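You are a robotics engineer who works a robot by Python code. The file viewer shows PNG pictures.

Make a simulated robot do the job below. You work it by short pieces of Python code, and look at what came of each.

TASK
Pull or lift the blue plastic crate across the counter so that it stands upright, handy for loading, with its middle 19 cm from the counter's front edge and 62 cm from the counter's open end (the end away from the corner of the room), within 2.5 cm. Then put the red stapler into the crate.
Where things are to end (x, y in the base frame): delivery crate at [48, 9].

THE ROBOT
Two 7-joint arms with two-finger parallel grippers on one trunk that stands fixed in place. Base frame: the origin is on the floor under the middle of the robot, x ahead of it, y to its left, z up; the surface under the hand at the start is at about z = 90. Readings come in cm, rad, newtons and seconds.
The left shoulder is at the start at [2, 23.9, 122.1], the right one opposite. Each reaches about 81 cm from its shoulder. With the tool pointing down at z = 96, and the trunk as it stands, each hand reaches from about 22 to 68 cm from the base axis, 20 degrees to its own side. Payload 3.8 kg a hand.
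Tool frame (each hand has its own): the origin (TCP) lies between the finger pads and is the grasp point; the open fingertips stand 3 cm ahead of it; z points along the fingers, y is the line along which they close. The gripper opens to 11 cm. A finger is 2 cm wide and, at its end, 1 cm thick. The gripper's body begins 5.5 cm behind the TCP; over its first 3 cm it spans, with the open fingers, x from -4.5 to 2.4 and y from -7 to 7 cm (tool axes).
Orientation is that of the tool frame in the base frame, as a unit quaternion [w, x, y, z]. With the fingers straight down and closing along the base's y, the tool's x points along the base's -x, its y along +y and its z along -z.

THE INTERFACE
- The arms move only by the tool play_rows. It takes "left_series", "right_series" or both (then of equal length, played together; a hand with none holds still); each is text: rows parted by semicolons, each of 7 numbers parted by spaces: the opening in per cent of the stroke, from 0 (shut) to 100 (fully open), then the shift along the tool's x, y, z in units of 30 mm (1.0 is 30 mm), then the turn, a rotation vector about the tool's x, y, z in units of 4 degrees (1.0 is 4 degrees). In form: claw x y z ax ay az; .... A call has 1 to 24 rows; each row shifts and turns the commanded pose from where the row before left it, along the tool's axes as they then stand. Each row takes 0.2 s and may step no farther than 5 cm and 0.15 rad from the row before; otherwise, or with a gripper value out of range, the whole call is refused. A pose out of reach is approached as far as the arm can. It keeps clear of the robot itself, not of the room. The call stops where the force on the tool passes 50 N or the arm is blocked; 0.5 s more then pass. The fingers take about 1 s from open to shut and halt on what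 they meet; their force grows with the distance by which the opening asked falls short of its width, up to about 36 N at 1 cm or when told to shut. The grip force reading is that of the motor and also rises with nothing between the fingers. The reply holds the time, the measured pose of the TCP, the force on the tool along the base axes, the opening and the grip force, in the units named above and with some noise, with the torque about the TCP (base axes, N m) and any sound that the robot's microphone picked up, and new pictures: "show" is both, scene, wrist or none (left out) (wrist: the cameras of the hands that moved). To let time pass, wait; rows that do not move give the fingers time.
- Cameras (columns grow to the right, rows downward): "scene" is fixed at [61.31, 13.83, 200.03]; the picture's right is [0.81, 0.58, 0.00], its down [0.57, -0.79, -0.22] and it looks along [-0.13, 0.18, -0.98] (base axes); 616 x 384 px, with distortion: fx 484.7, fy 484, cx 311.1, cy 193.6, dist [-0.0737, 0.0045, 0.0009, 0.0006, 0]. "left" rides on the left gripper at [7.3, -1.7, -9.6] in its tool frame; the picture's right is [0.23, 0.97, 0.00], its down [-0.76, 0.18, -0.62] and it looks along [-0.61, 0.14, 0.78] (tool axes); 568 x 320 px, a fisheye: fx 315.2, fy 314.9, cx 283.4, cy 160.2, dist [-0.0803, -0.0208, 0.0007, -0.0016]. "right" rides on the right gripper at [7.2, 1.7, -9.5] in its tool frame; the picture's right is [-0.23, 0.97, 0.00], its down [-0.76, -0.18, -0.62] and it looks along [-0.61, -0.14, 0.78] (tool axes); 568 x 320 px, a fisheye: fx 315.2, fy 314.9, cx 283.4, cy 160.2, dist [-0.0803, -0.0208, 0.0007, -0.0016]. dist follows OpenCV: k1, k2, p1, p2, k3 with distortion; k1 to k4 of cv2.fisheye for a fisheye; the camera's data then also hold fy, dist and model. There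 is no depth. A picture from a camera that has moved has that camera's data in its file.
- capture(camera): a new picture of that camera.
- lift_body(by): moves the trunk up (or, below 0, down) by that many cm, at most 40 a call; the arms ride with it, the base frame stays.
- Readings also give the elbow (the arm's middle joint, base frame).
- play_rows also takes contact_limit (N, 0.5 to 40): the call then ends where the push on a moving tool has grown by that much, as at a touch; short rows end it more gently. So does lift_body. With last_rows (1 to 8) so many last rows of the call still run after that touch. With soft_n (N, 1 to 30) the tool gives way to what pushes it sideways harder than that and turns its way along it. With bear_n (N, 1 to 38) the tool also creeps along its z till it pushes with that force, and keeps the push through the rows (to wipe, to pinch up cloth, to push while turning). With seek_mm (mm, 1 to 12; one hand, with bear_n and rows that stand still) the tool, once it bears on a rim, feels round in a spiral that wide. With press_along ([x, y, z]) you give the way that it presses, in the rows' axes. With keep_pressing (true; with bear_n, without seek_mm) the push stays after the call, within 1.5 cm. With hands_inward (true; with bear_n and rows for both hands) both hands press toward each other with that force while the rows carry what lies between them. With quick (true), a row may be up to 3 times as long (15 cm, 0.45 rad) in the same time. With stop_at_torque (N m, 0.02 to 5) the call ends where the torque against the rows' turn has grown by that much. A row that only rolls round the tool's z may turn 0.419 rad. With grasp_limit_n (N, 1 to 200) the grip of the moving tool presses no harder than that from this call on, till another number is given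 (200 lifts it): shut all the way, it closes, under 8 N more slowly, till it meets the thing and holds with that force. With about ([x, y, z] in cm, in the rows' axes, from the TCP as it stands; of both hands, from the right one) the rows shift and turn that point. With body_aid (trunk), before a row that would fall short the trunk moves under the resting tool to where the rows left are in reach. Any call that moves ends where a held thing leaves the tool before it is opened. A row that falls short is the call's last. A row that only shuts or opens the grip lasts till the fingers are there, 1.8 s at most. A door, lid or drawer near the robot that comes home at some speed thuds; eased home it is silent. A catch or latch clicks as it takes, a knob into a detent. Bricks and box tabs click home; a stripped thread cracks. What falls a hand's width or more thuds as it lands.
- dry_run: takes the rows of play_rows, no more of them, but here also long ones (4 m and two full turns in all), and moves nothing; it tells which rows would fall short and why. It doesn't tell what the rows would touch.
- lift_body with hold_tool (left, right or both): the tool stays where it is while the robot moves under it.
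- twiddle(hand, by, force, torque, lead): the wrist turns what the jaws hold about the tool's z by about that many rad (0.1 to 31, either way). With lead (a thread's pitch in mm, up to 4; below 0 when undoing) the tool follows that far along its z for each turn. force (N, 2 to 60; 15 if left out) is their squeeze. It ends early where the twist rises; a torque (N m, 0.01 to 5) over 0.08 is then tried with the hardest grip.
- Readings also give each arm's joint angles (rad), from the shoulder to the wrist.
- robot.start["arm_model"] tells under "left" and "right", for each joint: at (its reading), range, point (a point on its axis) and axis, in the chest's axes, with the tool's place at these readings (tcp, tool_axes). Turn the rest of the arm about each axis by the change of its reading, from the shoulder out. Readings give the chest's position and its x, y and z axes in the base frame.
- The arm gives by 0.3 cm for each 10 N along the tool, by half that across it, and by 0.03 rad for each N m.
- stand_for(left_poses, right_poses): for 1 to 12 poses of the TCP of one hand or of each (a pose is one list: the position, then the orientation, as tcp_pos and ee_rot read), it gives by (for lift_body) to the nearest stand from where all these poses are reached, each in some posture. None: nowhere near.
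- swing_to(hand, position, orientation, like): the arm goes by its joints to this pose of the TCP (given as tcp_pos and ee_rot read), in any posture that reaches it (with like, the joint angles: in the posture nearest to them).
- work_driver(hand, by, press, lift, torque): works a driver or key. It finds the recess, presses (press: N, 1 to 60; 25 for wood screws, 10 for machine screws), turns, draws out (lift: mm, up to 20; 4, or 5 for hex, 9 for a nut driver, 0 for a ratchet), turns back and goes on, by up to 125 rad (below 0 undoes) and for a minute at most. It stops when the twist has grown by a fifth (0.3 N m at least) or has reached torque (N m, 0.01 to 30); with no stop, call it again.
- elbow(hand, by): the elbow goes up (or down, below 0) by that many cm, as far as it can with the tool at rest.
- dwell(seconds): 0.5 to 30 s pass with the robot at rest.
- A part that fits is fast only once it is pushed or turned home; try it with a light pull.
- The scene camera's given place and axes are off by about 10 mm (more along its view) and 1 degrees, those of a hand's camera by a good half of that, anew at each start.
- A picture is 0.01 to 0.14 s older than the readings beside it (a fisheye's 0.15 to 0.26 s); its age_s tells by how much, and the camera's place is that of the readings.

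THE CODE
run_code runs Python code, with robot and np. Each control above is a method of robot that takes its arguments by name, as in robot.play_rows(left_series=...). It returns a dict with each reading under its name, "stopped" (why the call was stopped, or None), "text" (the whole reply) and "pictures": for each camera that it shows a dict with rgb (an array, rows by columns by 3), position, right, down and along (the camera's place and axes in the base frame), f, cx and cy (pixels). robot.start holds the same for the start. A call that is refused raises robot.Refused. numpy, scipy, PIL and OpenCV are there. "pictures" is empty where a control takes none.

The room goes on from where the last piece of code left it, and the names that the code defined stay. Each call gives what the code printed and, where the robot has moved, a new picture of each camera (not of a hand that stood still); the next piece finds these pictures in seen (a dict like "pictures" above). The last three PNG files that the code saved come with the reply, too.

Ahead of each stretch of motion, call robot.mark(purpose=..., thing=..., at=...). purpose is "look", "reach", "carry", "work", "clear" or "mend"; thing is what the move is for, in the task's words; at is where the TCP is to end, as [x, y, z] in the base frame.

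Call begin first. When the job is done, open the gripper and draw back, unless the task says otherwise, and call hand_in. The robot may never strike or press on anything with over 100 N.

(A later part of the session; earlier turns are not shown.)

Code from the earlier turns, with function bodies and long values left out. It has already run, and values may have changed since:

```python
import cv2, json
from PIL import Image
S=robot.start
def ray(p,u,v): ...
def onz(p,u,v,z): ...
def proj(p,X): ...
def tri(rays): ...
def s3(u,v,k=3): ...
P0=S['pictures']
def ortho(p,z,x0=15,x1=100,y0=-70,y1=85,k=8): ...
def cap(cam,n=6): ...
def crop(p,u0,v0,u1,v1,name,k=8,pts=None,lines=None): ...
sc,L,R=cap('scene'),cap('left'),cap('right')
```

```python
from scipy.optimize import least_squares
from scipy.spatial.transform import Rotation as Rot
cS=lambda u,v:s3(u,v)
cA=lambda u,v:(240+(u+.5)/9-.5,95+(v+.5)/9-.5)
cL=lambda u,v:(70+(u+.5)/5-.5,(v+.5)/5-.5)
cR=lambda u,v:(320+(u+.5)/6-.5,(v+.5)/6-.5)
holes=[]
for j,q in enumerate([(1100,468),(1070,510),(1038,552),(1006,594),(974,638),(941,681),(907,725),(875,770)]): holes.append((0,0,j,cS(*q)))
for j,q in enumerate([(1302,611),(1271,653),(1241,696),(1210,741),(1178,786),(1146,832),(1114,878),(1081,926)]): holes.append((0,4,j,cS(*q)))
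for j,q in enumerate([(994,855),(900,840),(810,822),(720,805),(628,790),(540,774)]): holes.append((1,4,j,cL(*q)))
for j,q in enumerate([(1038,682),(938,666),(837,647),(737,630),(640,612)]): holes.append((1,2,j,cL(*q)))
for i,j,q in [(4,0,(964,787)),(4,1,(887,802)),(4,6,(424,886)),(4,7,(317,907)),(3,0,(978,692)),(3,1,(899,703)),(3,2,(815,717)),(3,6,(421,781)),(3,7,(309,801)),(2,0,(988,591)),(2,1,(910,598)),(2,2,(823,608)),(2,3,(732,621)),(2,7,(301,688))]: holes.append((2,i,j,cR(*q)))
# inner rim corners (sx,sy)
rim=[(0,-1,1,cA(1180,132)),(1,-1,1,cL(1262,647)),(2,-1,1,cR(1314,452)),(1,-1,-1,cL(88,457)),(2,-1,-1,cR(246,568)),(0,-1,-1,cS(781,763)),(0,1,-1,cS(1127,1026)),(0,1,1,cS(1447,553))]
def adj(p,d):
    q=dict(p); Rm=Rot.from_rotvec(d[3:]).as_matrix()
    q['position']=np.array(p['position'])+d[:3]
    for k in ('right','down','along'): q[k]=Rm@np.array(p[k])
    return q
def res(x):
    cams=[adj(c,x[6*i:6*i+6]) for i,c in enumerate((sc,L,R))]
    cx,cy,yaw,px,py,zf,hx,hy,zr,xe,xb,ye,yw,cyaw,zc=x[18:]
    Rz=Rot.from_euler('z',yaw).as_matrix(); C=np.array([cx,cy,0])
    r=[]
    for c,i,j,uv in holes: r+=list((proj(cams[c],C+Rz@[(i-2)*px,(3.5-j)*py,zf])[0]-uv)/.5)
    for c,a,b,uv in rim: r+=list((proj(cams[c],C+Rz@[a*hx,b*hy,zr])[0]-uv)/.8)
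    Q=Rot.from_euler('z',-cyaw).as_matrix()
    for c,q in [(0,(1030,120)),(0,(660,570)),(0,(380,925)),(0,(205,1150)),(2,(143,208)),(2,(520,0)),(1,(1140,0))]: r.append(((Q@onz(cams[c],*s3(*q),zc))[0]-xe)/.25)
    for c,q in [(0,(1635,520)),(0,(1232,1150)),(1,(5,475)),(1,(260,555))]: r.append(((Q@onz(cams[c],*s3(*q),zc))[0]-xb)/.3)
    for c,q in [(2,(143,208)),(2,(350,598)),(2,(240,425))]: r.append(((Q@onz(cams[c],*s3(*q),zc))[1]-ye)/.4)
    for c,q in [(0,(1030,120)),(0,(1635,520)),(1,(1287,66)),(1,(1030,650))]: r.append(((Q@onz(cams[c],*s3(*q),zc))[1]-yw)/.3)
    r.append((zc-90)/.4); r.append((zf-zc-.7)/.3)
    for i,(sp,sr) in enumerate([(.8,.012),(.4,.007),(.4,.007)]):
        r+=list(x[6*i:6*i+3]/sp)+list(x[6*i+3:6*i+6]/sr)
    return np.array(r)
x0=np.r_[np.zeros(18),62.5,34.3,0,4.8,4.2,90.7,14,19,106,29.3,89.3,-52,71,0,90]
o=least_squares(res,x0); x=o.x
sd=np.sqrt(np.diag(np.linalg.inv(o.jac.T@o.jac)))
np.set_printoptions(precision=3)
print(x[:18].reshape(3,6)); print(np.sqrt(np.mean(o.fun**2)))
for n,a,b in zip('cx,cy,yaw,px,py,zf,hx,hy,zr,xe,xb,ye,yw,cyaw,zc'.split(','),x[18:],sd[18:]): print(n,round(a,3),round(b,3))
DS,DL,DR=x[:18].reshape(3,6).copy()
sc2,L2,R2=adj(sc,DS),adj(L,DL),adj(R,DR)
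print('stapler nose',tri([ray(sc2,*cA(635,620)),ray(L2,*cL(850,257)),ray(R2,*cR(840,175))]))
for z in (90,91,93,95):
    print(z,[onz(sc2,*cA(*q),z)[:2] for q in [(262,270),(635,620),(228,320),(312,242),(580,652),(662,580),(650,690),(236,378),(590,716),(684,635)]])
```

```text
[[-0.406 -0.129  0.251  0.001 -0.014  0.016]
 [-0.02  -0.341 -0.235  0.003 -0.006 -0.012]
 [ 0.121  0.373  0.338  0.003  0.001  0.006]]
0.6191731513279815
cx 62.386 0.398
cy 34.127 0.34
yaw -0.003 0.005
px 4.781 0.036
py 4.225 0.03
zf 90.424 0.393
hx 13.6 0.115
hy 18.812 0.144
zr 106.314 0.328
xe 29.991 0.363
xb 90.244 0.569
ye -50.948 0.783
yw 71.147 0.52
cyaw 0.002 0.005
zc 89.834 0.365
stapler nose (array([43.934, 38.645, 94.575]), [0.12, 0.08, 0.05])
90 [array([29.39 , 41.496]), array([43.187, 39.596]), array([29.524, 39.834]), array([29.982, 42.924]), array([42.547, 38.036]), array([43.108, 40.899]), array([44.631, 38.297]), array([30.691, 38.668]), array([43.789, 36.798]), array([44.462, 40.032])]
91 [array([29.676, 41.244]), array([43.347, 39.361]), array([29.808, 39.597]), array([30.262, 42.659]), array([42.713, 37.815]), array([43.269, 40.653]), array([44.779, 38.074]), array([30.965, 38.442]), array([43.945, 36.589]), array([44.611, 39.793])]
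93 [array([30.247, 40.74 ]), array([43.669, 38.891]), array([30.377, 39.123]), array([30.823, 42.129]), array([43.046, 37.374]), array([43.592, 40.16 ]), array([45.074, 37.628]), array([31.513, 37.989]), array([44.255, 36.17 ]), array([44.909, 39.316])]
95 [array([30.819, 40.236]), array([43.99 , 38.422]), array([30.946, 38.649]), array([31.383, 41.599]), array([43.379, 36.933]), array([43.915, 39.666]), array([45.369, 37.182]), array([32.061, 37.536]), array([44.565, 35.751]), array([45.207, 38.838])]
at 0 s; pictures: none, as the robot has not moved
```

```python
from scipy.spatial.transform import Slerp
from scipy.interpolate import CubicSpline
def q2R(q): return Rot.from_quat([q[1],q[2],q[3],q[0]])
def R2q(r): q=r.as_quat(); return [q[3],q[0],q[1],q[2]]
DOWN=q2R([0,0,1,0])
def ori(yaw=0,tilt=0): return Rot.from_euler('z',yaw,degrees=True)*Rot.from_euler('y',-tilt,degrees=True)*DOWN
state=dict(S)
def pose(h): return np.array(state[h+'_tcp_pos'],float),q2R(state[h+'_ee_rot'])
def bez(P,t):
    P=[np.array(p,float) for p in P]
    while len(P)>1: P=[a*(1-t)+b*t for a,b in zip(P[:-1],P[1:])]
    return P[0]
def path(p0,r0,ctrl,r1,g0,g1,n,rot_done=1.0):
    ts=np.linspace(0,1,400); B=np.array([bez([p0]+list(ctrl),t) for t in ts])
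    s=np.r_[0,np.cumsum(np.linalg.norm(np.diff(B,axis=0),axis=1))]+ts*1e-9; s/=s[-1]
    m=max(1,round(n*.3)); w=np.array([min(1,(i+.6)/m,(n-i-.4)/m) for i in range(n)]); u=np.cumsum(w)/w.sum()
    sl=Slerp([0,1],Rot.concatenate([r0,r1])); out=[]
    for a in u:
        b=min(1,a/rot_done)
        out.append((g0+(g1-g0)*b,np.array([np.interp(a,s,B[:,k]) for k in range(3)]),sl(b)))
    return out
def rows(p0,r0,wps):
    o=[]
    for g,p,r in wps:
        d=r0.inv().apply(p-p0)/3; a=np.degrees((r0.inv()*r).as_rotvec())/4
        o.append(' '.join(f'{v:.4f}' for v in [g,*d,*a])); p0,r0=p,r
    return '; '.join(o)
def play(h,txt,**kw):
    global state
    r=robot.play_rows(**{h+'_series':txt},**kw); state.update(r); print(r['text']); return r
def move(h,ctrl,r1,g0,g1,n,rot_done=1.0,**kw):
    p0,r0=pose(h); return play(h,rows(p0,r0,path(p0,r0,ctrl,r1,g0,g1,n,rot_done)),**kw)
print(ori(0,20).apply([0,0,1]))
for tilt in (10,20,30):
    p0,r0=pose('right')
    w=[(45,np.array([51.5,14.75,113]),ori(0,tilt)),(45,np.array([53.5,14.75,104.8]),ori(0,tilt)),(45,np.array([46.5,2.5,104.8]),ori(0,tilt)),(45,np.array([39.5,-9.8,104.8]),ori(0,tilt)),(45,np.array([36,-18,120]),ori(0,tilt))]
    print(tilt,robot.dry_run(right_series=rows(p0,r0,w))['text'])
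p0,r0=pose('left')
w=[(65,np.array([37.5,39.1,104]),ori(-8)),(65,np.array([37.5,39.1,93.6]),ori(-8)),(65,np.array([37.5,39.1,115]),ori(-8)),(65,np.array([49,14,115]),ori(-8)),(65,np.array([49,14,94.3]),ori(-8))]
print(robot.dry_run(left_series=rows(p0,r0,w))['text'])
for z in (141,144,147,150): print(z,onz(sc2,*s3(437,686),z),onz(sc2,*s3(395,738),z),onz(sc2,*s3(897,82),z),onz(sc2,*s3(937,35),z))
crop(sc,40,150,190,290,'a.png',7); crop(sc,220,0,330,80,'b.png',9)
```

```text
[ 0.342  0.    -0.94 ]
10 right hand would fall short: row 2 (row 2: joint 2 at its end (1 is at the shoulder); short by 3.9 cm and 0.0 rad; another posture of the arm reaches the last pose; with body_aid the robot looks for a place from which the rows are in reach)
20 every row is in reach
30 every row is in reach
left hand would fall short: row 4, 5 (row 4: joint 1, 2 at its end (1 is at the shoulder); short by 2.6 cm and 0.0 rad; another posture of the arm reaches the last pose; with body_aid the robot looks for a place from which the rows are in reach)
141 [ 39.909   8.764 141.   ] [ 39.903   6.073 141.   ] [ 38.59   42.326 141.   ] [ 38.6    45.387 141.   ]
144 [ 40.972   9.014 144.   ] [ 40.966   6.459 144.   ] [ 39.719  40.877 144.   ] [ 39.729  43.784 144.   ]
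147 [ 42.034   9.264 147.   ] [ 42.029   6.845 147.   ] [ 40.849  39.429 147.   ] [ 40.858  42.18  147.   ]
150 [ 43.097   9.514 150.   ] [ 43.092   7.231 150.   ] [ 41.978  37.98  150.   ] [ 41.986  40.577 150.   ]
at 0 s; pictures: scene, a.png, b.png
```

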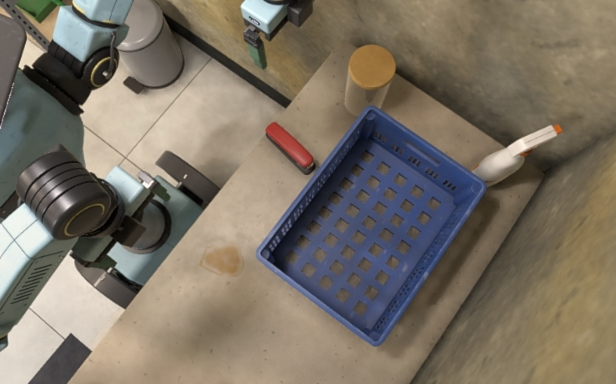

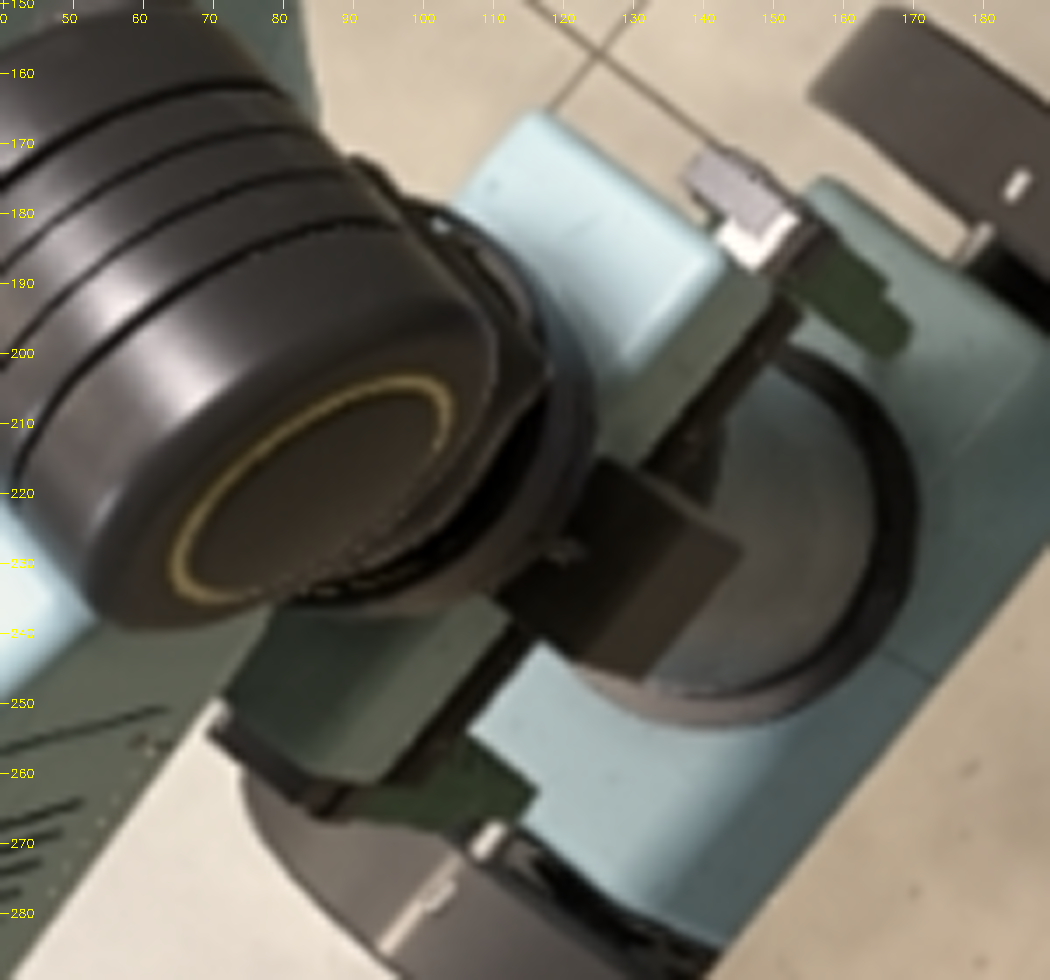

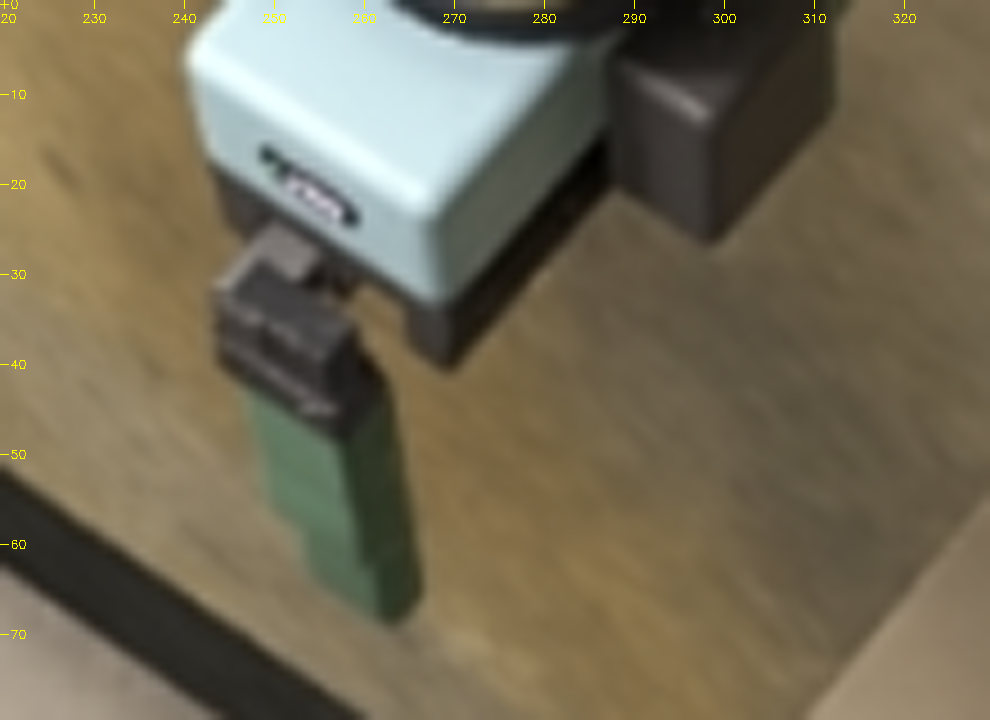

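```python
p0,r0=pose('left')
for tgt,yaw,tilt in [((47,15),-8,0),((46,17),-8,0),((47,17),-20,0),((48,14),-8,5),((48,12),-8,10),((45,14),-20,0)]:
    w=[(65,np.array([37.5,39.1,104]),ori(-8,tilt)),(65,np.array([37.5,39.1,93.6]),ori(-8,tilt)),(65,np.array([37.5,39.1,114]),ori(-8,tilt)),(65,np.array([*tgt,113]),ori(yaw,tilt)),(65,np.array([*tgt,94.3]),ori(yaw,tilt)),(65,np.array([*tgt,116]),ori(yaw,tilt))]
    print(tgt,yaw,tilt,robot.dry_run(left_series=rows(p0,r0,w))['text'])
```

```text
(47, 15) -8 0 left hand would fall short: row 4, 5, 6 (row 4: joint 1, 2 at its end (1 is at the shoulder); short by 0.5 cm and 0.0 rad; another posture of the arm reaches the last pose; with body_aid the robot looks for a place from which the rows are in reach)
(46, 17) -8 0 left hand would fall short: row 5, 6 (row 5: joint 1, 2 at its end (1 is at the shoulder); short by 8.8 cm and 0.0 rad; another posture of the arm reaches the last pose; with body_aid the robot looks for a place from which the rows are in reach)
(47, 17) -20 0 left hand would fall short: row 5, 6 (row 5: joint 1, 2 at its end (1 is at the shoulder); short by 10.6 cm and 0.0 rad; another posture of the arm reaches the last pose; with body_aid the robot looks for a place from which the rows are in reach)
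(48, 14) -8 5 left hand would fall short: row 4, 5, 6 (row 4: joint 1, 2 at its end (1 is at the shoulder); short by 0.8 cm and 0.0 rad; another posture of the arm reaches the last pose; with body_aid the robot looks for a place from which the rows are in reach)
(48, 12) -8 10 left hand would fall short: row 4, 5, 6 (row 4: joint 1, 2 at its end (1 is at the shoulder); short by 1.3 cm and 0.0 rad; another posture of the arm reaches the last pose; with body_aid the robot looks for a place from which the rows are in reach)
(45, 14) -20 0 left hand would fall short: row 5, 6 (row 5: joint 1, 2 at its end (1 is at the shoulder); short by 17.6 cm and 0.0 rad; another posture of the arm reaches the last pose; with body_aid the robot looks for a place from which the rows are in reach)
at 0 s; pictures: scene
```

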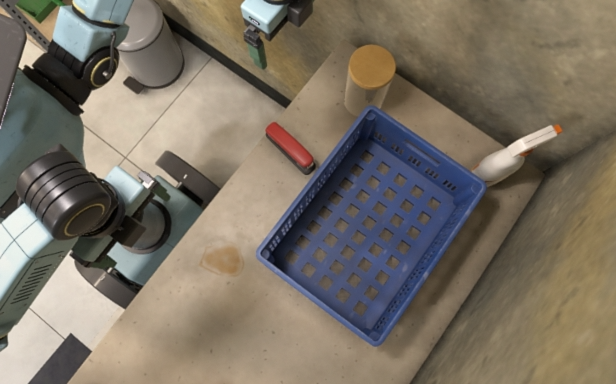

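```python
AM=S['arm_model']
def fk(h,q,chest=None):
    m=AM[h]; chest=np.array(state['chest position']) if chest is None else chest
    Rm=np.eye(3); t=np.zeros(3); pts=[]
    for i in range(7):
        p=np.array(m['point'][i]); a=np.array(m['axis'][i]); a=a/np.linalg.norm(a)
        pts.append(Rm@p+t+chest)
        Ri=Rot.from_rotvec(a*(q[i]-m['at'][i])).as_matrix()
        t=t+Rm@(p-Ri@p); Rm=Rm@Ri
    return Rm@np.array(m['tcp'])+t+chest, Rot.from_matrix(Rm@np.array(m['tool_axes']).T), np.array(pts)
def ik(h,p,r,q0,fix=None):
    lo,hi=np.array(AM[h]['range']).T
    def f(q):
        a,b,_=fk(h,q); e=list(a-p)+list(30*(b*r.inv()).as_rotvec())+list(.02*(q-q0))
        if fix: e.append(20*(q[fix[0]]-fix[1]))
        return e
    o=least_squares(f,np.clip(q0,lo+.01,hi-.01),bounds=(lo,hi)); return o.x,np.linalg.norm(o.fun[:6])
np.set_printoptions(precision=2)
qs=np.array(S['left_joint angles'])
for z in (108,112):
  for q2 in (1.0,1.15,1.3,1.4,1.5):
    tp=np.array([36.5,39.3,z])
    q,e=ik('left',tp,ori(-8),np.array([.3,q2,.3,1.5,1.5,-1.6,.2]),(1,q2))
    tr=[fk('left',qs+(q-qs)*t) for t in np.linspace(0,1,7)]
    print(z,q,round(e,2),'elbow',tr[-1][2][3]); print('   ',[tuple(a[0].round(0)) for a in tr[1:-1]])
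for q2 in (0,.3,.5,.7):
    q,e=ik('left',np.array([48,14,94.3]),ori(-8),np.array([1.2,q2,-.8,1.2,1.2,-1.4,.2]),(1,q2)); print(q,round(e,2),fk('left',q)[2][3])
```

```text
108 [ 0.73  1.14 -0.4   2.    1.42 -2.01  0.5 ] 1.75 elbow [ 13.76  52.61 113.06]
    [(np.float64(31.0), np.float64(49.0), np.float64(130.0)), (np.float64(30.0), np.float64(52.0), np.float64(124.0)), (np.float64(30.0), np.float64(52.0), np.float64(118.0)), (np.float64(32.0), np.float64(49.0), np.float64(113.0)), (np.float64(35.0), np.float64(45.0), np.float64(109.0))]
108 [ 0.77  1.18 -0.45  2.01  1.46 -2.01  0.51] 0.38 elbow [ 13.29  53.17 114.35]
    [(np.float64(31.0), np.float64(49.0), np.float64(130.0)), (np.float64(30.0), np.float64(52.0), np.float64(124.0)), (np.float64(30.0), np.float64(52.0), np.float64(118.0)), (np.float64(31.0), np.float64(49.0), np.float64(113.0)), (np.float64(34.0), np.float64(45.0), np.float64(110.0))]
108 [ 1.02  1.3  -0.77  2.02  1.55 -1.87  0.52] 0.0 elbow [ 12.14  54.35 118.36]
    [(np.float64(31.0), np.float64(50.0), np.float64(130.0)), (np.float64(29.0), np.float64(52.0), np.float64(124.0)), (np.float64(29.0), np.float64(52.0), np.float64(118.0)), (np.float64(31.0), np.float64(50.0), np.float64(113.0)), (np.float64(34.0), np.float64(45.0), np.float64(110.0))]
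108 [ 1.71  1.38 -1.57  2.02  1.65 -1.68  0.51] 0.28 elbow [ 10.88  54.95 123.38]
    [(np.float64(29.0), np.float64(51.0), np.float64(130.0)), (np.float64(27.0), np.float64(54.0), np.float64(123.0)), (np.float64(28.0), np.float64(53.0), np.float64(117.0)), (np.float64(31.0), np.float64(50.0), np.float64(111.0)), (np.float64(34.0), np.float64(44.0), np.float64(109.0))]
108 [ 1.71  1.42 -1.57  2.05  1.65 -1.66  0.5 ] 1.25 elbow [  9.74  55.26 123.23]
    [(np.float64(29.0), np.float64(51.0), np.float64(130.0)), (np.float64(27.0), np.float64(54.0), np.float64(124.0)), (np.float64(28.0), np.float64(54.0), np.float64(117.0)), (np.float64(30.0), np.float64(50.0), np.float64(112.0)), (np.float64(33.0), np.float64(45.0), np.float64(109.0))]
112 [ 1.05  1.18 -0.66  1.96  1.55 -2.01  0.54] 2.19 elbow [ 15.18  52.99 117.18]
    [(np.float64(30.0), np.float64(50.0), np.float64(131.0)), (np.float64(29.0), np.float64(52.0), np.float64(125.0)), (np.float64(29.0), np.float64(52.0), np.float64(119.0)), (np.float64(32.0), np.float64(49.0), np.float64(115.0)), (np.float64(35.0), np.float64(44.0), np.float64(112.0))]
112 [ 1.06  1.22 -0.67  1.98  1.57 -2.01  0.54] 0.86 elbow [ 14.25  53.51 117.92]
    [(np.float64(30.0), np.float64(50.0), np.float64(131.0)), (np.float64(29.0), np.float64(52.0), np.float64(125.0)), (np.float64(29.0), np.float64(52.0), np.float64(120.0)), (np.float64(31.0), np.float64(49.0), np.float64(115.0)), (np.float64(34.0), np.float64(45.0), np.float64(112.0))]
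112 [ 1.25  1.3  -0.91  1.99  1.64 -1.93  0.53] 0.0 elbow [ 12.88  54.28 120.41]
    [(np.float64(30.0), np.float64(50.0), np.float64(131.0)), (np.float64(28.0), np.float64(53.0), np.float64(125.0)), (np.float64(29.0), np.float64(52.0), np.float64(120.0)), (np.float64(31.0), np.float64(49.0), np.float64(115.0)), (np.float64(34.0), np.float64(45.0), np.float64(113.0))]
112 [ 1.82  1.37 -1.57  2.    1.72 -1.77  0.51] 0.48 elbow [ 11.1   54.82 124.48]
    [(np.float64(29.0), np.float64(51.0), np.float64(131.0)), (np.float64(27.0), np.float64(54.0), np.float64(124.0)), (np.float64(28.0), np.float64(53.0), np.float64(118.0)), (np.float64(30.0), np.float64(49.0), np.float64(114.0)), (np.float64(34.0), np.float64(44.0), np.float64(112.0))]
112 [ 1.83  1.4  -1.57  2.03  1.72 -1.75  0.5 ] 1.45 elbow [ 10.    55.14 124.21]
    [(np.float64(29.0), np.float64(51.0), np.float64(131.0)), (np.float64(27.0), np.float64(54.0), np.float64(125.0)), (np.float64(27.0), np.float64(53.0), np.float64(118.0)), (np.float64(30.0), np.float64(49.0), np.float64(114.0)), (np.float64(33.0), np.float64(45.0), np.float64(112.0))]
[ 0.72  0.12 -0.49  1.48  0.46 -2.01  0.4 ] 3.62 [25.13 26.34 99.62]
[ 0.83  0.31 -0.72  1.58  0.78 -2.01  0.63] 0.12 [ 26.53  31.74 102.54]
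[ 1.11  0.5  -1.18  1.58  1.17 -1.72  0.83] 0.0 [ 29.03  36.89 110.02]
[ 1.38  0.6  -1.57  1.64  1.4  -1.45  0.91] 1.46 [ 29.75  39.61 116.76]
at 0 s; pictures: none, as the robot has not moved
```

```python
out=[]
p0=pose('left')[0]
for tp in ([33,41,108],[34,40.5,106],[35,40,105],[36,39.5,104],[37,39.2,103]):
  tp=np.array(tp,float)
  for q1 in (0,.2,.4,.6,.8):
    q,e=ik('left',tp,ori(-8),np.array([q1,1.2,.3-q1,2,1.4,-1.8,.5]),(0,q1))
    if e>.05: continue
    tr=[fk('left',qs+(q-qs)*t) for t in np.linspace(0,1,15)]
    d=(tp-p0)/np.linalg.norm(tp-p0)
    print(tp,q,'bulge',round(max(np.linalg.norm(np.cross(a[0]-p0,d)) for a in tr),1),'elbow',tr[-1][2][3])
```

```text
[ 33.  41. 108.] [ 0.6   1.37 -0.33  2.11  1.57 -1.89  0.49] bulge 8.6 elbow [  8.41  55.26 117.68]
[ 33.  41. 108.] [ 0.8   1.44 -0.58  2.11  1.61 -1.81  0.49] bulge 9.4 elbow [  7.89  55.59 119.84]
[ 34.   40.5 106. ] [ 0.6   1.33 -0.38  2.09  1.51 -1.87  0.49] bulge 9.5 elbow [  9.22  54.88 116.42]
[ 34.   40.5 106. ] [ 0.8   1.4  -0.63  2.09  1.56 -1.78  0.49] bulge 10.2 elbow [  8.76  55.34 118.87]
[ 35.  40. 105.] [ 0.6   1.26 -0.38  2.07  1.45 -1.9   0.49] bulge 10.3 elbow [ 10.38  54.22 114.73]
[ 35.  40. 105.] [ 0.8   1.35 -0.65  2.07  1.52 -1.79  0.5 ] bulge 10.9 elbow [  9.85  54.95 117.78]
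[ 36.   39.5 104. ] [ 0.6   1.2  -0.38  2.04  1.4  -1.93  0.48] bulge 11.1 elbow [ 11.46  53.47 113.14]
[ 36.   39.5 104. ] [ 0.8   1.31 -0.66  2.04  1.48 -1.79  0.5 ] bulge 11.6 elbow [ 10.89  54.5  116.73]
[ 37.   39.2 103. ] [ 0.6   1.15 -0.39  2.01  1.35 -1.94  0.47] bulge 11.8 elbow [ 12.34  52.74 111.85]
[ 37.   39.2 103. ] [ 0.8   1.27 -0.68  2.01  1.44 -1.79  0.49] bulge 12.2 elbow [ 11.78  54.05 115.83]
at 0 s; pictures: none, as the robot has not moved
```

```python
tp=np.array([35.5,39.6,106.])
q,e=ik('left',tp,ori(-8),np.array([.9,1.35,-.7,2,1.5,-1.8,.5]),(0,.9)); print(q,e)
robot.mark(purpose='reach',thing='red stapler',at=[37.5,39.1,93.6])
r=robot.swing_to(hand='left',position=tp.tolist(),orientation=R2q(ori(-8)),like=q.tolist()); state.update(r); print(r['text'])
L1=cap('left',4); crop(L1,120,0,460,240,'a.png',4)
```

```text
[ 0.9   1.34 -0.72  2.06  1.53 -1.81  0.51] 1.1771108071605626e-06
t: 2.7
left_tcp_pos: [35.56, 39.55, 105.9]
left_ee_rot: [0.001, 0.07, 0.998, 0.002]
left_contact_force: [0.5, 0.0, 0.1]
left_ft_torque: [-0.03, 0.01, 0.0]
left_grip_width: 11.0
left_gripper_force: 0.0
left_joint angles: [0.883, 1.33, -0.698, 2.061, 1.524, -1.82, 0.517]
left_elbow: [10.85, 54.54, 118.03]
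right_tcp_pos: [34.98, 6.86, 135.07]
right_ee_rot: [0.0, 0.001, 1.0, 0.001]
right_contact_force: [0.1, 0.2, -0.5]
right_ft_torque: [0.02, 0.05, 0.02]
right_grip_width: 11.0
right_gripper_force: 0.1
right_joint angles: [2.15, -0.073, -1.26, 1.141, -1.107, 2.009, -1.728]
right_elbow: [28.37, -18.32, 140.13]
trunk travel left (down, up): [-31.8, 25.2]
chest position: [-0.02, -0.05, 122.17]
chest axes: [[1.0, -0.0001, 0.0001], [0.0001, 1.0, 0.0], [-0.0001, 0.0, 1.0]]
at 3 s; pictures: scene, left, a.png
```

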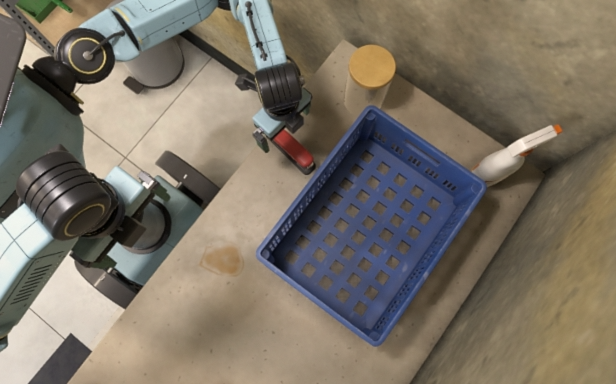

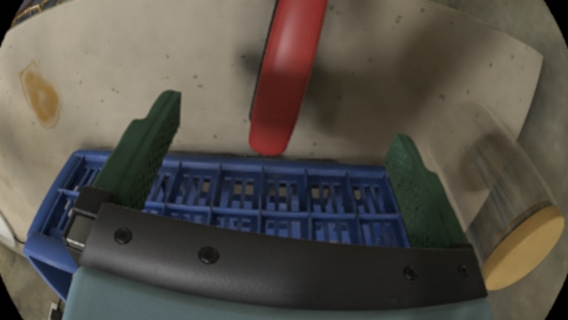

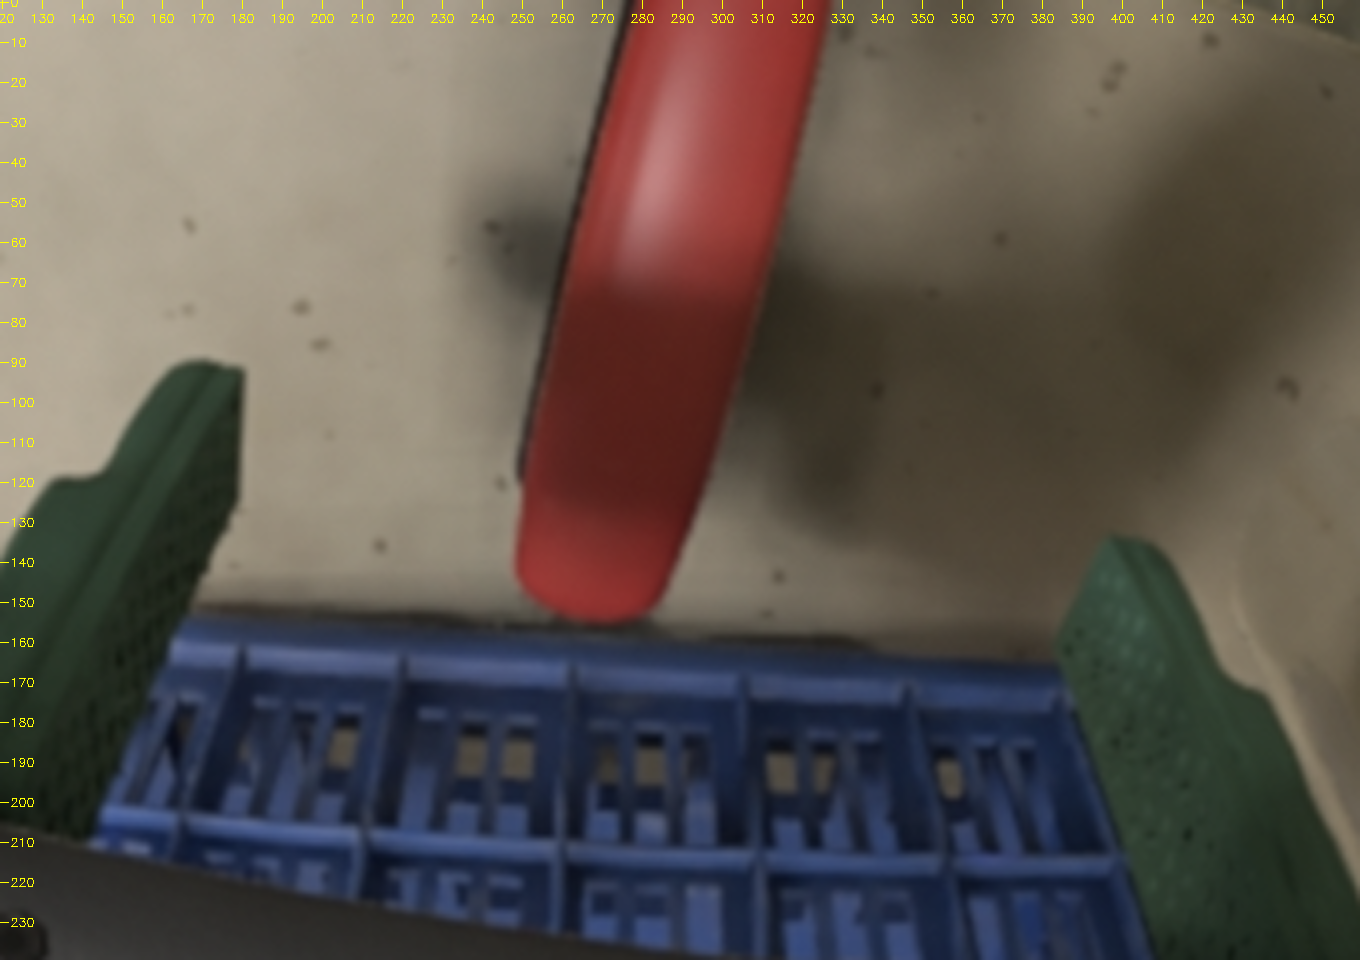

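```python
def adjh(p,d,h):
    Rr=(pose(h)[1]*DOWN.inv()); return adj(p,np.r_[Rr.apply(d[:3]),Rr.apply(d[3:])])
L1a=adjh(L1,DL,'left'); c4=lambda u,v:(120+(u+.5)/4-.5,(v+.5)/4-.5)
for cam in (L1,L1a):
    print('nose',tri([ray(sc2,*cA(635,620)),ray(cam,*c4(590,620)),ray(R2,*cR(840,175))]))
    print([onz(cam,*c4(*q),z) for q,z in [((628,0),93.3),((822,45),93.3),((525,490),94.3),((692,525),94.3)]])
    for a,b in [((381,607),(492,228)),((686,419),(877,389)),((341,783),(301,307)),((380,793),(320,344)),((878,79),(1288,386)),((611,268),(1000,239))]:
        print('  speck',tri([ray(sc2,*cA(*a)),ray(cam,*c4(*b))]))
    print('front edge',onz(cam,*c4(1230,3),90),onz(cam,543,55,90),onz(cam,28,10,90))
    p,r=pose('left')
    print('fingertips in tool frame',[r.inv().apply(onz(cam,*c4(*q),p[2]-3)-p) for q in [(244,370),(238,500),(1108,537),(1057,638)]])
p0,r0=pose('left')
w=[(65,np.array([37.5,39.1,93.6]),ori(-8)),(65,np.array([37.5,39.1,112]),ori(-8)),(65,np.array([49,14,113]),ori(-8)),(65,np.array([49,14,94.3]),ori(-8))]
print(robot.dry_run(left_series=rows(p0,r0,w))['text'])
```

```text
nose (array([43.97, 38.66, 94.7 ]), [0.16, 0.19, 0.05])
[array([31.44, 38.59, 93.3 ]), array([31.93, 42.08, 93.3 ]), array([41.25, 37.35, 94.3 ]), array([41.81, 40.73, 94.3 ])]
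  speck (array([37.5 , 36.04, 89.41]), [0.01, 0.01])
  speck (array([40.84, 45.14, 89.2 ]), [0.05, 0.05])
  speck (array([39.57, 31.62, 89.44]), [0.04, 0.04])
  speck (array([40.55, 32.03, 89.39]), [0.05, 0.05])
  speck (array([39.18, 56.28, 88.97]), [0.1, 0.1])
  speck (array([36.65, 47.41, 89.06]), [0.03, 0.03])
front edge [29.45 51.49 90.  ] [29.26 70.64 90.  ] [28.79  9.41 90.  ]
fingertips in tool frame [array([ 0.4 , -5.14,  2.98]), array([-1.42, -5.11,  2.98]), array([0.5 , 5.61, 3.02]), array([-1.18,  5.61,  3.03])]
nose (array([43.9 , 38.43, 94.91]), [0.07, 0.08, 0.09])
[array([31.48, 38.27, 93.3 ]), array([32.01, 41.72, 93.3 ]), array([41.2 , 36.92, 94.3 ]), array([41.8 , 40.27, 94.3 ])]
  speck (array([37.48, 35.84, 89.68]), [0.15, 0.15])
  speck (array([40.88, 44.85, 89.42]), [0.17, 0.17])
  speck (array([39.52, 31.44, 89.64]), [0.13, 0.13])
  speck (array([40.49, 31.84, 89.58]), [0.13, 0.13])
  speck (array([39.32, 55.97, 89.12]), [0.15, 0.15])
  speck (array([36.73, 47.12, 89.32]), [0.18, 0.18])
front edge [29.69 51.1  90.  ] [29.74 70.15 90.  ] [28.52  9.47 90.  ]
fingertips in tool frame [array([ 0.5 , -5.47,  2.98]), array([-1.3 , -5.47,  2.98]), array([0.45, 5.13, 3.02]), array([-1.22,  5.11,  3.02])]
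every row is in reach
at 3 s; pictures: scene
```

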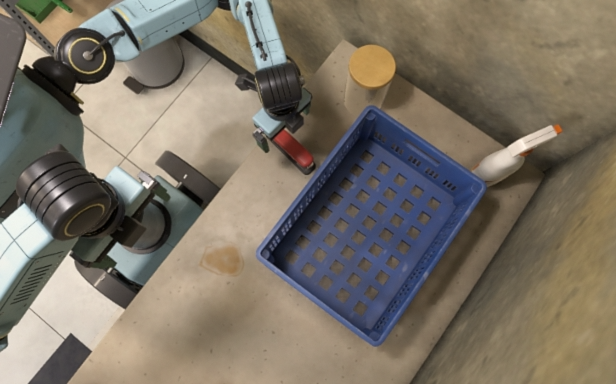

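```python
robot.mark(purpose='reach',thing='red stapler',at=[37.3,39.35,93.35])
p0,r0=pose('left'); G=np.array([37.3,39.35,93.35])
w=path(p0,r0,[[37.3,39.35,101],G],ori(-8),100,55,7)+[(0,G,ori(-8))]
r=play('left',rows(p0,r0,w),grasp_limit_n=25)
```

```text
t: 5.3
left_tcp_pos: [37.24, 39.4, 93.52]
left_ee_rot: [-0.001, 0.071, 0.997, -0.001]
left_contact_force: [0.2, 0.2, -0.7]
left_ft_torque: [0.02, -0.01, 0.01]
left_grip_width: 3.81
left_gripper_force: 17.0
left_joint angles: [0.67, 1.251, -0.82, 1.95, 1.297, -1.552, 0.459]
left_elbow: [11.17, 53.99, 113.96]
right_tcp_pos: [34.99, 6.89, 135.08]
right_ee_rot: [0.0, 0.0, 1.0, 0.001]
right_contact_force: [-0.8, 0.2, -0.4]
right_ft_torque: [-0.02, 0.0, -0.02]
right_grip_width: 11.0
right_gripper_force: 0.0
right_joint angles: [2.15, -0.073, -1.26, 1.141, -1.107, 2.009, -1.728]
right_elbow: [28.37, -18.32, 140.13]
left joints allow a turn about the tool's z of: [3.491, -2.618]
trunk travel left (down, up): [-31.8, 25.2]
chest position: [0.0, -0.04, 122.18]
chest axes: [[1.0, 0.0, 0.0], [0.0, 1.0, 0.0], [0.0, 0.0, 1.0]]
at 5 s; pictures: scene, left
```

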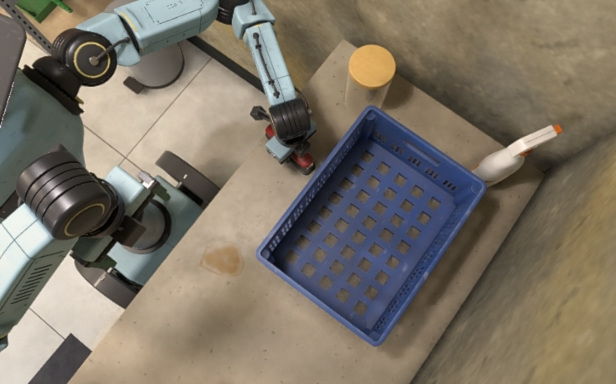

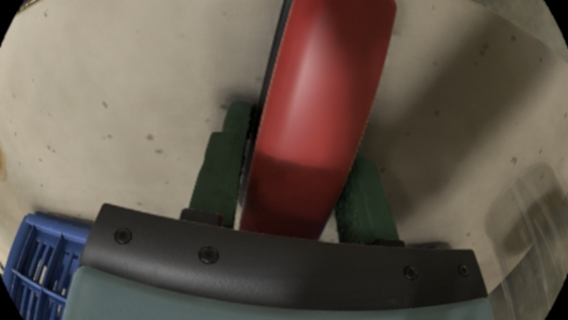

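```python
robot.mark(purpose='carry',thing='red stapler',at=[37.3,39.35,114])
r=move('left',[[37.3,39.35,114]],ori(-8),0,0,8)
```

```text
t: 7.3
left_tcp_pos: [37.31, 39.41, 113.92]
left_ee_rot: [-0.001, 0.071, 0.997, -0.001]
left_contact_force: [-0.1, 0.3, -2.5]
left_ft_torque: [-0.03, -0.04, 0.01]
left_grip_width: 3.74
left_gripper_force: 21.0
left_joint angles: [1.279, 1.251, -0.864, 1.937, 1.644, -2.004, 0.529]
left_elbow: [14.49, 53.92, 120.2]
right_tcp_pos: [35.0, 6.9, 135.09]
right_ee_rot: [0.0, 0.0, 1.0, 0.001]
right_contact_force: [-0.5, -0.4, 0.4]
right_ft_torque: [-0.02, -0.03, -0.01]
right_grip_width: 11.0
right_gripper_force: 0.1
right_joint angles: [2.154, -0.077, -1.26, 1.134, -1.105, 2.012, -1.731]
right_elbow: [27.91, -18.5, 140.23]
left joints allow a turn about the tool's z of: [3.491, -2.443]
trunk travel left (down, up): [-31.8, 25.2]
chest position: [-0.02, 0.02, 122.06]
chest axes: [[1.0, 0.0, -0.0001], [0.0, 1.0, -0.0002], [0.0001, 0.0002, 1.0]]
at 7 s; pictures: scene, left
```

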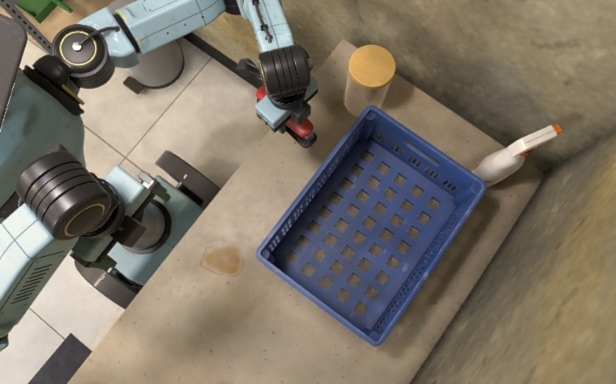

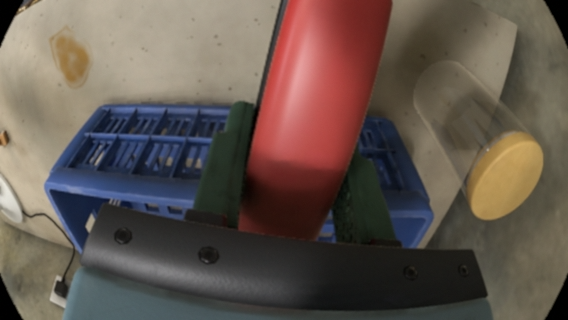

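```python
p0,r0=pose('right'); RG=np.array([53.5,14.75,104.9]); RO=ori(0,22); ax=RO.apply([0,0,1])
w=path(p0,r0,[RG-18*ax,RG-7.5*ax],RO,100,50,12,rot_done=.9)
d=robot.dry_run(right_series=rows(p0,r0,w+[(50,RG,RO),(50,RG+[-7,-12.3,0],RO),(50,RG+[-14,-24.6,0],RO)]))['text']; print(d)
if d.startswith('every'):
    robot.mark(purpose='reach',thing='blue plastic crate',at=RG.tolist())
    r=play('right',rows(p0,r0,w))
    R1=cap('right',4); crop(R1,0,0,568,240,'a.png',3)
```

```text
every row is in reach
t: 10.1
left_tcp_pos: [37.3, 39.4, 113.9]
left_ee_rot: [-0.001, 0.071, 0.997, -0.001]
left_contact_force: [-0.6, 0.6, -2.3]
left_ft_torque: [-0.03, -0.03, 0.02]
left_grip_width: 3.74
left_gripper_force: 20.7
left_joint angles: [1.276, 1.253, -0.864, 1.939, 1.642, -2.0, 0.529]
left_elbow: [14.09, 53.91, 120.36]
right_tcp_pos: [50.54, 14.79, 111.96]
right_ee_rot: [0.189, 0.002, 0.982, -0.002]
right_contact_force: [0.0, 0.4, -0.9]
right_ft_torque: [0.0, -0.04, -0.02]
right_grip_width: 5.5
right_gripper_force: 0.1
right_joint angles: [1.883, -0.278, -1.787, 1.0, -1.52, 1.372, -1.861]
right_elbow: [30.99, -12.12, 130.89]
right joints allow a turn about the tool's z of: [4.887, -1.047]
trunk travel left (down, up): [-31.8, 25.2]
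chest position: [-0.06, 0.09, 122.17]
chest axes: [[1.0, 0.0, -0.0002], [0.0, 1.0, -0.0002], [0.0002, 0.0002, 1.0]]
at 10 s; pictures: scene, right, a.png
```

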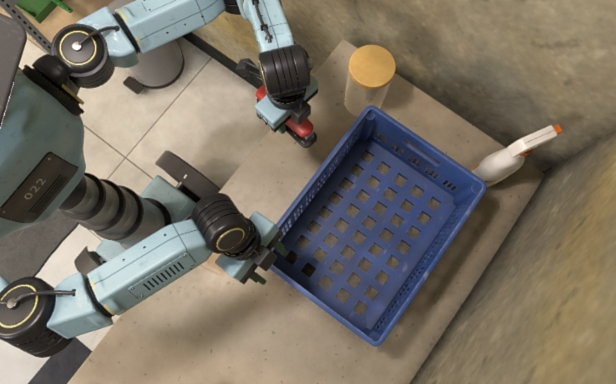

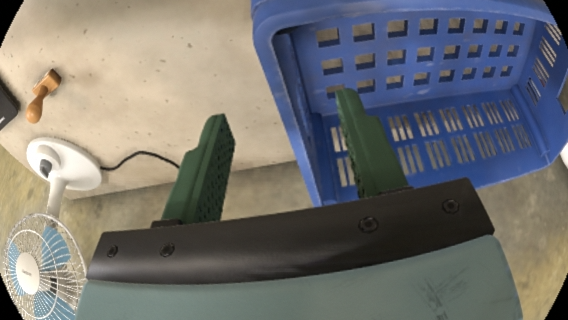

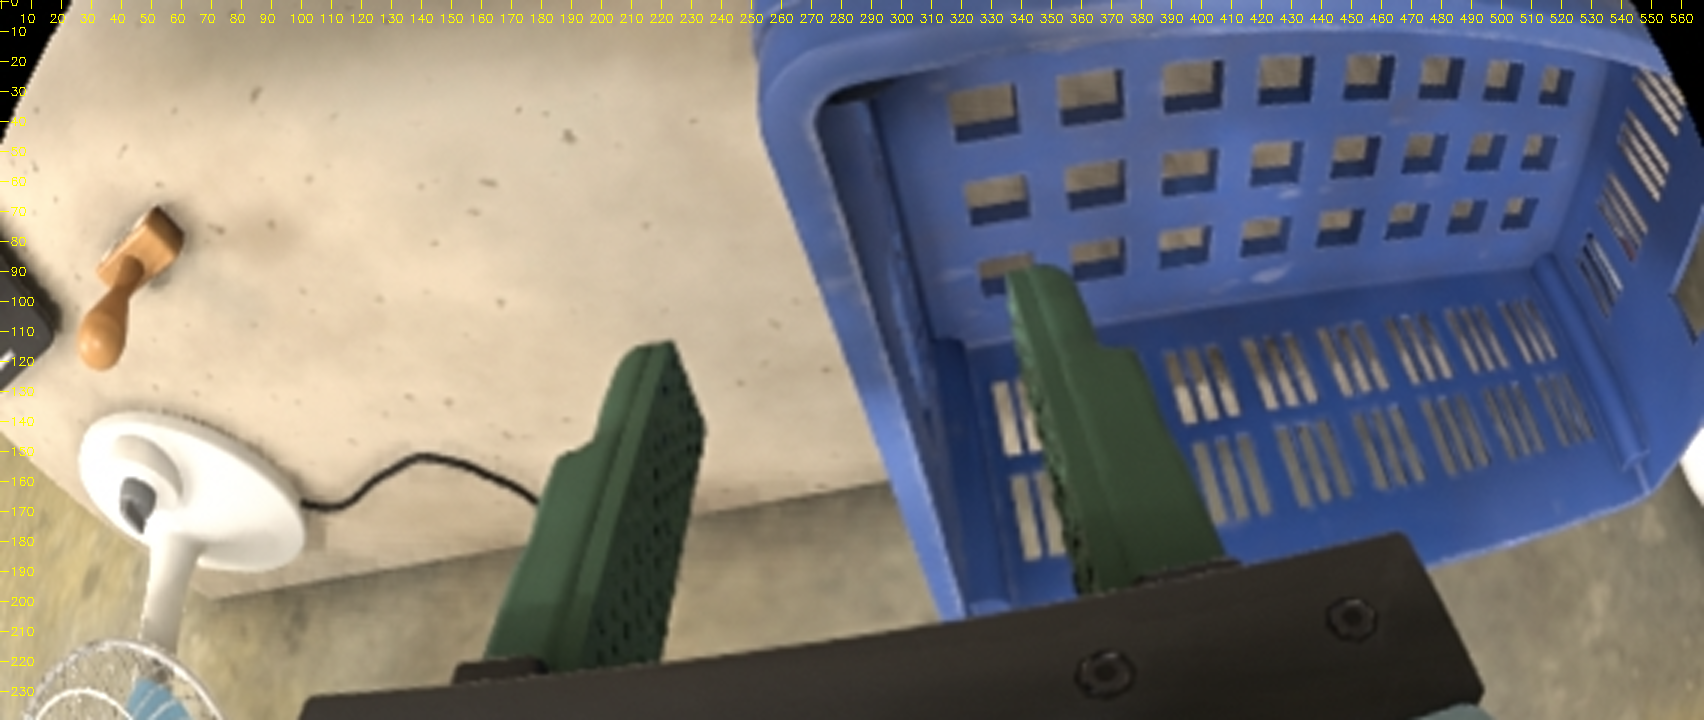

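```python
h2=[(2,7,(984,112)),(2,6,(1091,96)),(2,5,(1193,86)),(2,4,(1286,79)),(2,3,(1368,77)),(2,2,(1440,78)),(2,1,(1502,81)),(2,0,(1555,86)),(3,7,(997,200)),(3,6,(1096,185)),(3,5,(1190,173)),(3,2,(1424,153)),(3,0,(1538,152)),(4,5,(1185,246)),(4,3,(1340,227)),(4,0,(1519,214))]
Rr1=pose('right')[1]*DOWN.inv(); pR1,rR1=pose('right')
def res2(x):
    r=list(res(x)); d=x[12:18]; cam=adj(R1,np.r_[Rr1.apply(d[:3]),Rr1.apply(d[3:])])
    cx,cy,yaw,px,py,zf,hx,hy,zr,xe,xb,ye,yw,cyaw,zc=x[18:]
    Rz=Rot.from_euler('z',yaw).as_matrix(); C=np.array([cx,cy,0]); Q=Rot.from_euler('z',-cyaw).as_matrix()
    for i,j,q in h2: r+=list((proj(cam,C+Rz@[(i-2)*px,(3.5-j)*py,zf])[0]-s3(*q))/.6)
    for q in [(828,185),(912,440),(962,605)]: r.append(((Rz.T@(onz(cam,*s3(*q),zr)-C))[1]+hy+.1)/.1)
    for q in [(1000,47),(1300,27)]: r.append(((Rz.T@(onz(cam,*s3(*q),zr)-C))[0]+hx+.1)/.1)
    for q in [(220,598),(520,547),(885,480)]: r.append(((Q@onz(cam,*s3(*q),zc))[0]-xb)/.4)
    for q in [(218,598),(60,480),(0,425)]: r.append(((Q@onz(cam,*s3(*q),zc))[1]-ye)/.8)
    return np.array(r)
o=least_squares(res2,x); x2=o.x; sd=np.sqrt(np.diag(np.linalg.inv(o.jac.T@o.jac)))
np.set_printoptions(precision=3); print(x2[:18].reshape(3,6),np.sqrt(np.mean(o.fun**2)))
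for n,a,b in zip('cx,cy,yaw,px,py,zf,hx,hy,zr,xe,xb,ye,yw,cyaw,zc'.split(','),x2[18:],sd[18:]): print(n,round(a,3),round(b,3))
DS,DL,DR=x2[:18].reshape(3,6).copy(); R1a=adjh(R1,DR,'right'); zr=x2[26]
for cam in (R1,R1a):
    print('outer/inner',[onz(cam,*s3(*q),zr-dz) for q,dz in [((780,200),.3),((872,440),.3),((828,185),0),((912,440),0)]])
    print('stamp',onz(cam,*s3(160,206),90.5),onz(cam,*s3(184,237),91.5))
```

```text
[[-0.103 -0.244  1.161  0.003 -0.016  0.023]
 [-0.208 -0.296  0.17   0.005 -0.012 -0.007]
 [-0.061  0.345  1.013  0.002 -0.006  0.012]] 0.7085468768811553
cx 62.718 0.267
cy 34.418 0.295
yaw 0.005 0.003
px 4.805 0.027
py 4.243 0.021
zf 90.935 0.262
hx 13.738 0.092
hy 18.963 0.108
zr 106.556 0.262
xe 30.328 0.318
xb 91.136 0.383
ye -51.944 0.567
yw 71.407 0.444
cyaw 0.009 0.003
zc 89.924 0.264
outer/inner [array([ 50.985,  14.022, 106.256]), array([ 58.818,  13.996, 106.256]), array([ 50.628,  14.91 , 106.556]), array([ 58.658,  14.928, 106.556])]
stamp [ 53.062 -15.089  90.5  ] [ 54.841 -14.04   91.5  ]
outer/inner [array([ 51.536,  14.256, 106.256]), array([ 60.107,  14.32 , 106.256]), array([ 51.154,  15.213, 106.556]), array([ 59.955,  15.331, 106.556])]
stamp [ 53.678 -15.916  90.5  ] [ 55.534 -14.855  91.5  ]
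at 10 s; pictures: none, as the robot has not moved
```

```python
RG=np.array([53.5,14.6,104.9])
robot.mark(purpose='reach',thing='blue plastic crate',at=RG.tolist())
p0,r0=pose('right')
w=path(p0,r0,[RG],RO,50,36,5)+[(0,RG,RO)]
r=play('right',rows(p0,r0,w))
```

```text
t: 12.1
left_tcp_pos: [37.3, 39.39, 113.9]
left_ee_rot: [-0.001, 0.071, 0.997, -0.001]
left_contact_force: [0.0, -0.2, -1.7]
left_ft_torque: [-0.01, -0.08, 0.01]
left_grip_width: 3.74
left_gripper_force: 21.1
left_joint angles: [1.276, 1.253, -0.864, 1.939, 1.642, -2.0, 0.529]
left_elbow: [14.09, 53.91, 120.36]
right_tcp_pos: [53.71, 14.55, 104.93]
right_ee_rot: [0.192, 0.0, 0.981, 0.0]
right_contact_force: [0.3, -0.7, 0.0]
right_ft_torque: [-0.01, -0.05, 0.0]
right_grip_width: 1.0
right_gripper_force: 36.2
right_joint angles: [1.737, -0.321, -1.868, 0.862, -1.587, 1.265, -1.925]
right_elbow: [31.26, -10.88, 126.12]
right joints allow a turn about the tool's z of: [4.887, -1.047]
trunk travel left (down, up): [-31.8, 25.2]
chest position: [-0.06, 0.08, 122.17]
chest axes: [[1.0, 0.0, -0.0001], [0.0, 1.0, -0.0001], [0.0001, 0.0001, 1.0]]
at 12 s; pictures: scene, right
```

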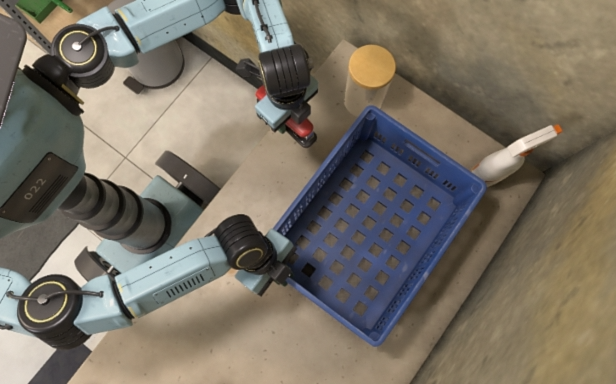

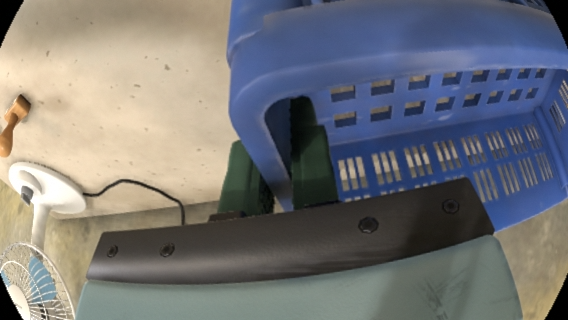

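```python
RE=RG+np.array([-14.1,-24.6,0])
robot.mark(purpose='work',thing='blue plastic crate',at=RE.tolist())
w=path(RG,RO,[RG+(RE-RG)*.1+[0,0,.35],RG+(RE-RG)*.9+[0,0,.35],RE],RO,0,0,20)
r=play('right',rows(RG,RO,w))
```

```text
t: 16.3
left_tcp_pos: [37.3, 39.43, 113.89]
left_ee_rot: [-0.001, 0.071, 0.997, -0.001]
left_contact_force: [0.8, 0.2, -2.6]
left_ft_torque: [0.02, -0.05, -0.03]
left_grip_width: 3.74
left_gripper_force: 21.2
left_joint angles: [1.276, 1.253, -0.864, 1.939, 1.642, -2.0, 0.529]
left_elbow: [14.09, 53.91, 120.36]
right_tcp_pos: [39.86, -9.96, 104.93]
right_ee_rot: [0.193, -0.001, 0.981, 0.001]
right_contact_force: [2.6, 2.6, 1.4]
right_ft_torque: [0.02, -0.16, 0.02]
right_grip_width: 1.01
right_gripper_force: 35.7
right_joint angles: [2.004, 0.524, -2.016, 2.194, -1.796, 1.206, -1.44]
right_elbow: [29.02, -37.59, 133.27]
right joints allow a turn about the tool's z of: [4.538, -1.571]
trunk travel left (down, up): [-31.8, 25.2]
chest position: [-0.07, 0.12, 122.13]
chest axes: [[1.0, 0.0, -0.0001], [0.0, 1.0, -0.0004], [0.0001, 0.0004, 1.0]]
at 16 s; pictures: scene, right
```

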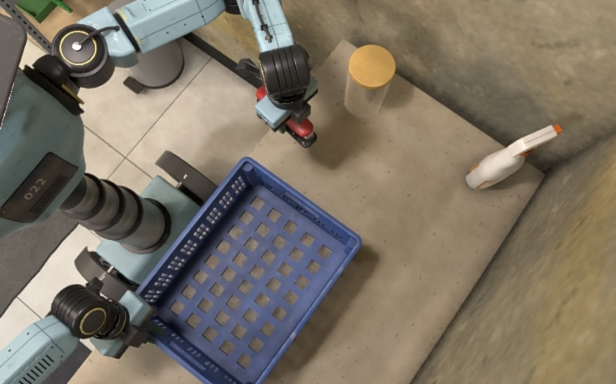

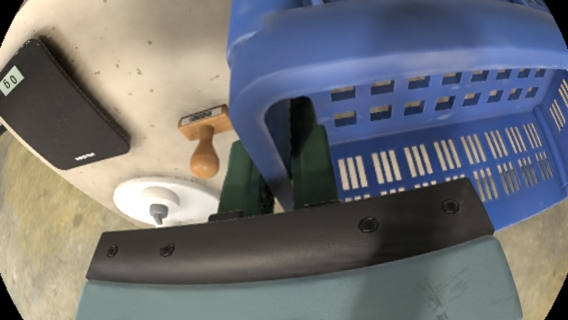

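```python
s1=adj(cap('scene'),DS); R3=cap('right',4); R3a=adjh(R3,DR,'right')
Image.fromarray(ortho(s1,90.7,20,75,-25,45,14)).save('a.png')
Image.fromarray(ortho(R3a,90,25,95,-65,0,12)).save('b.png')
crop(s1,110,140,380,384,'c.png',4)
```

```text
at 16 s; pictures: a.png, b.png, c.png
```

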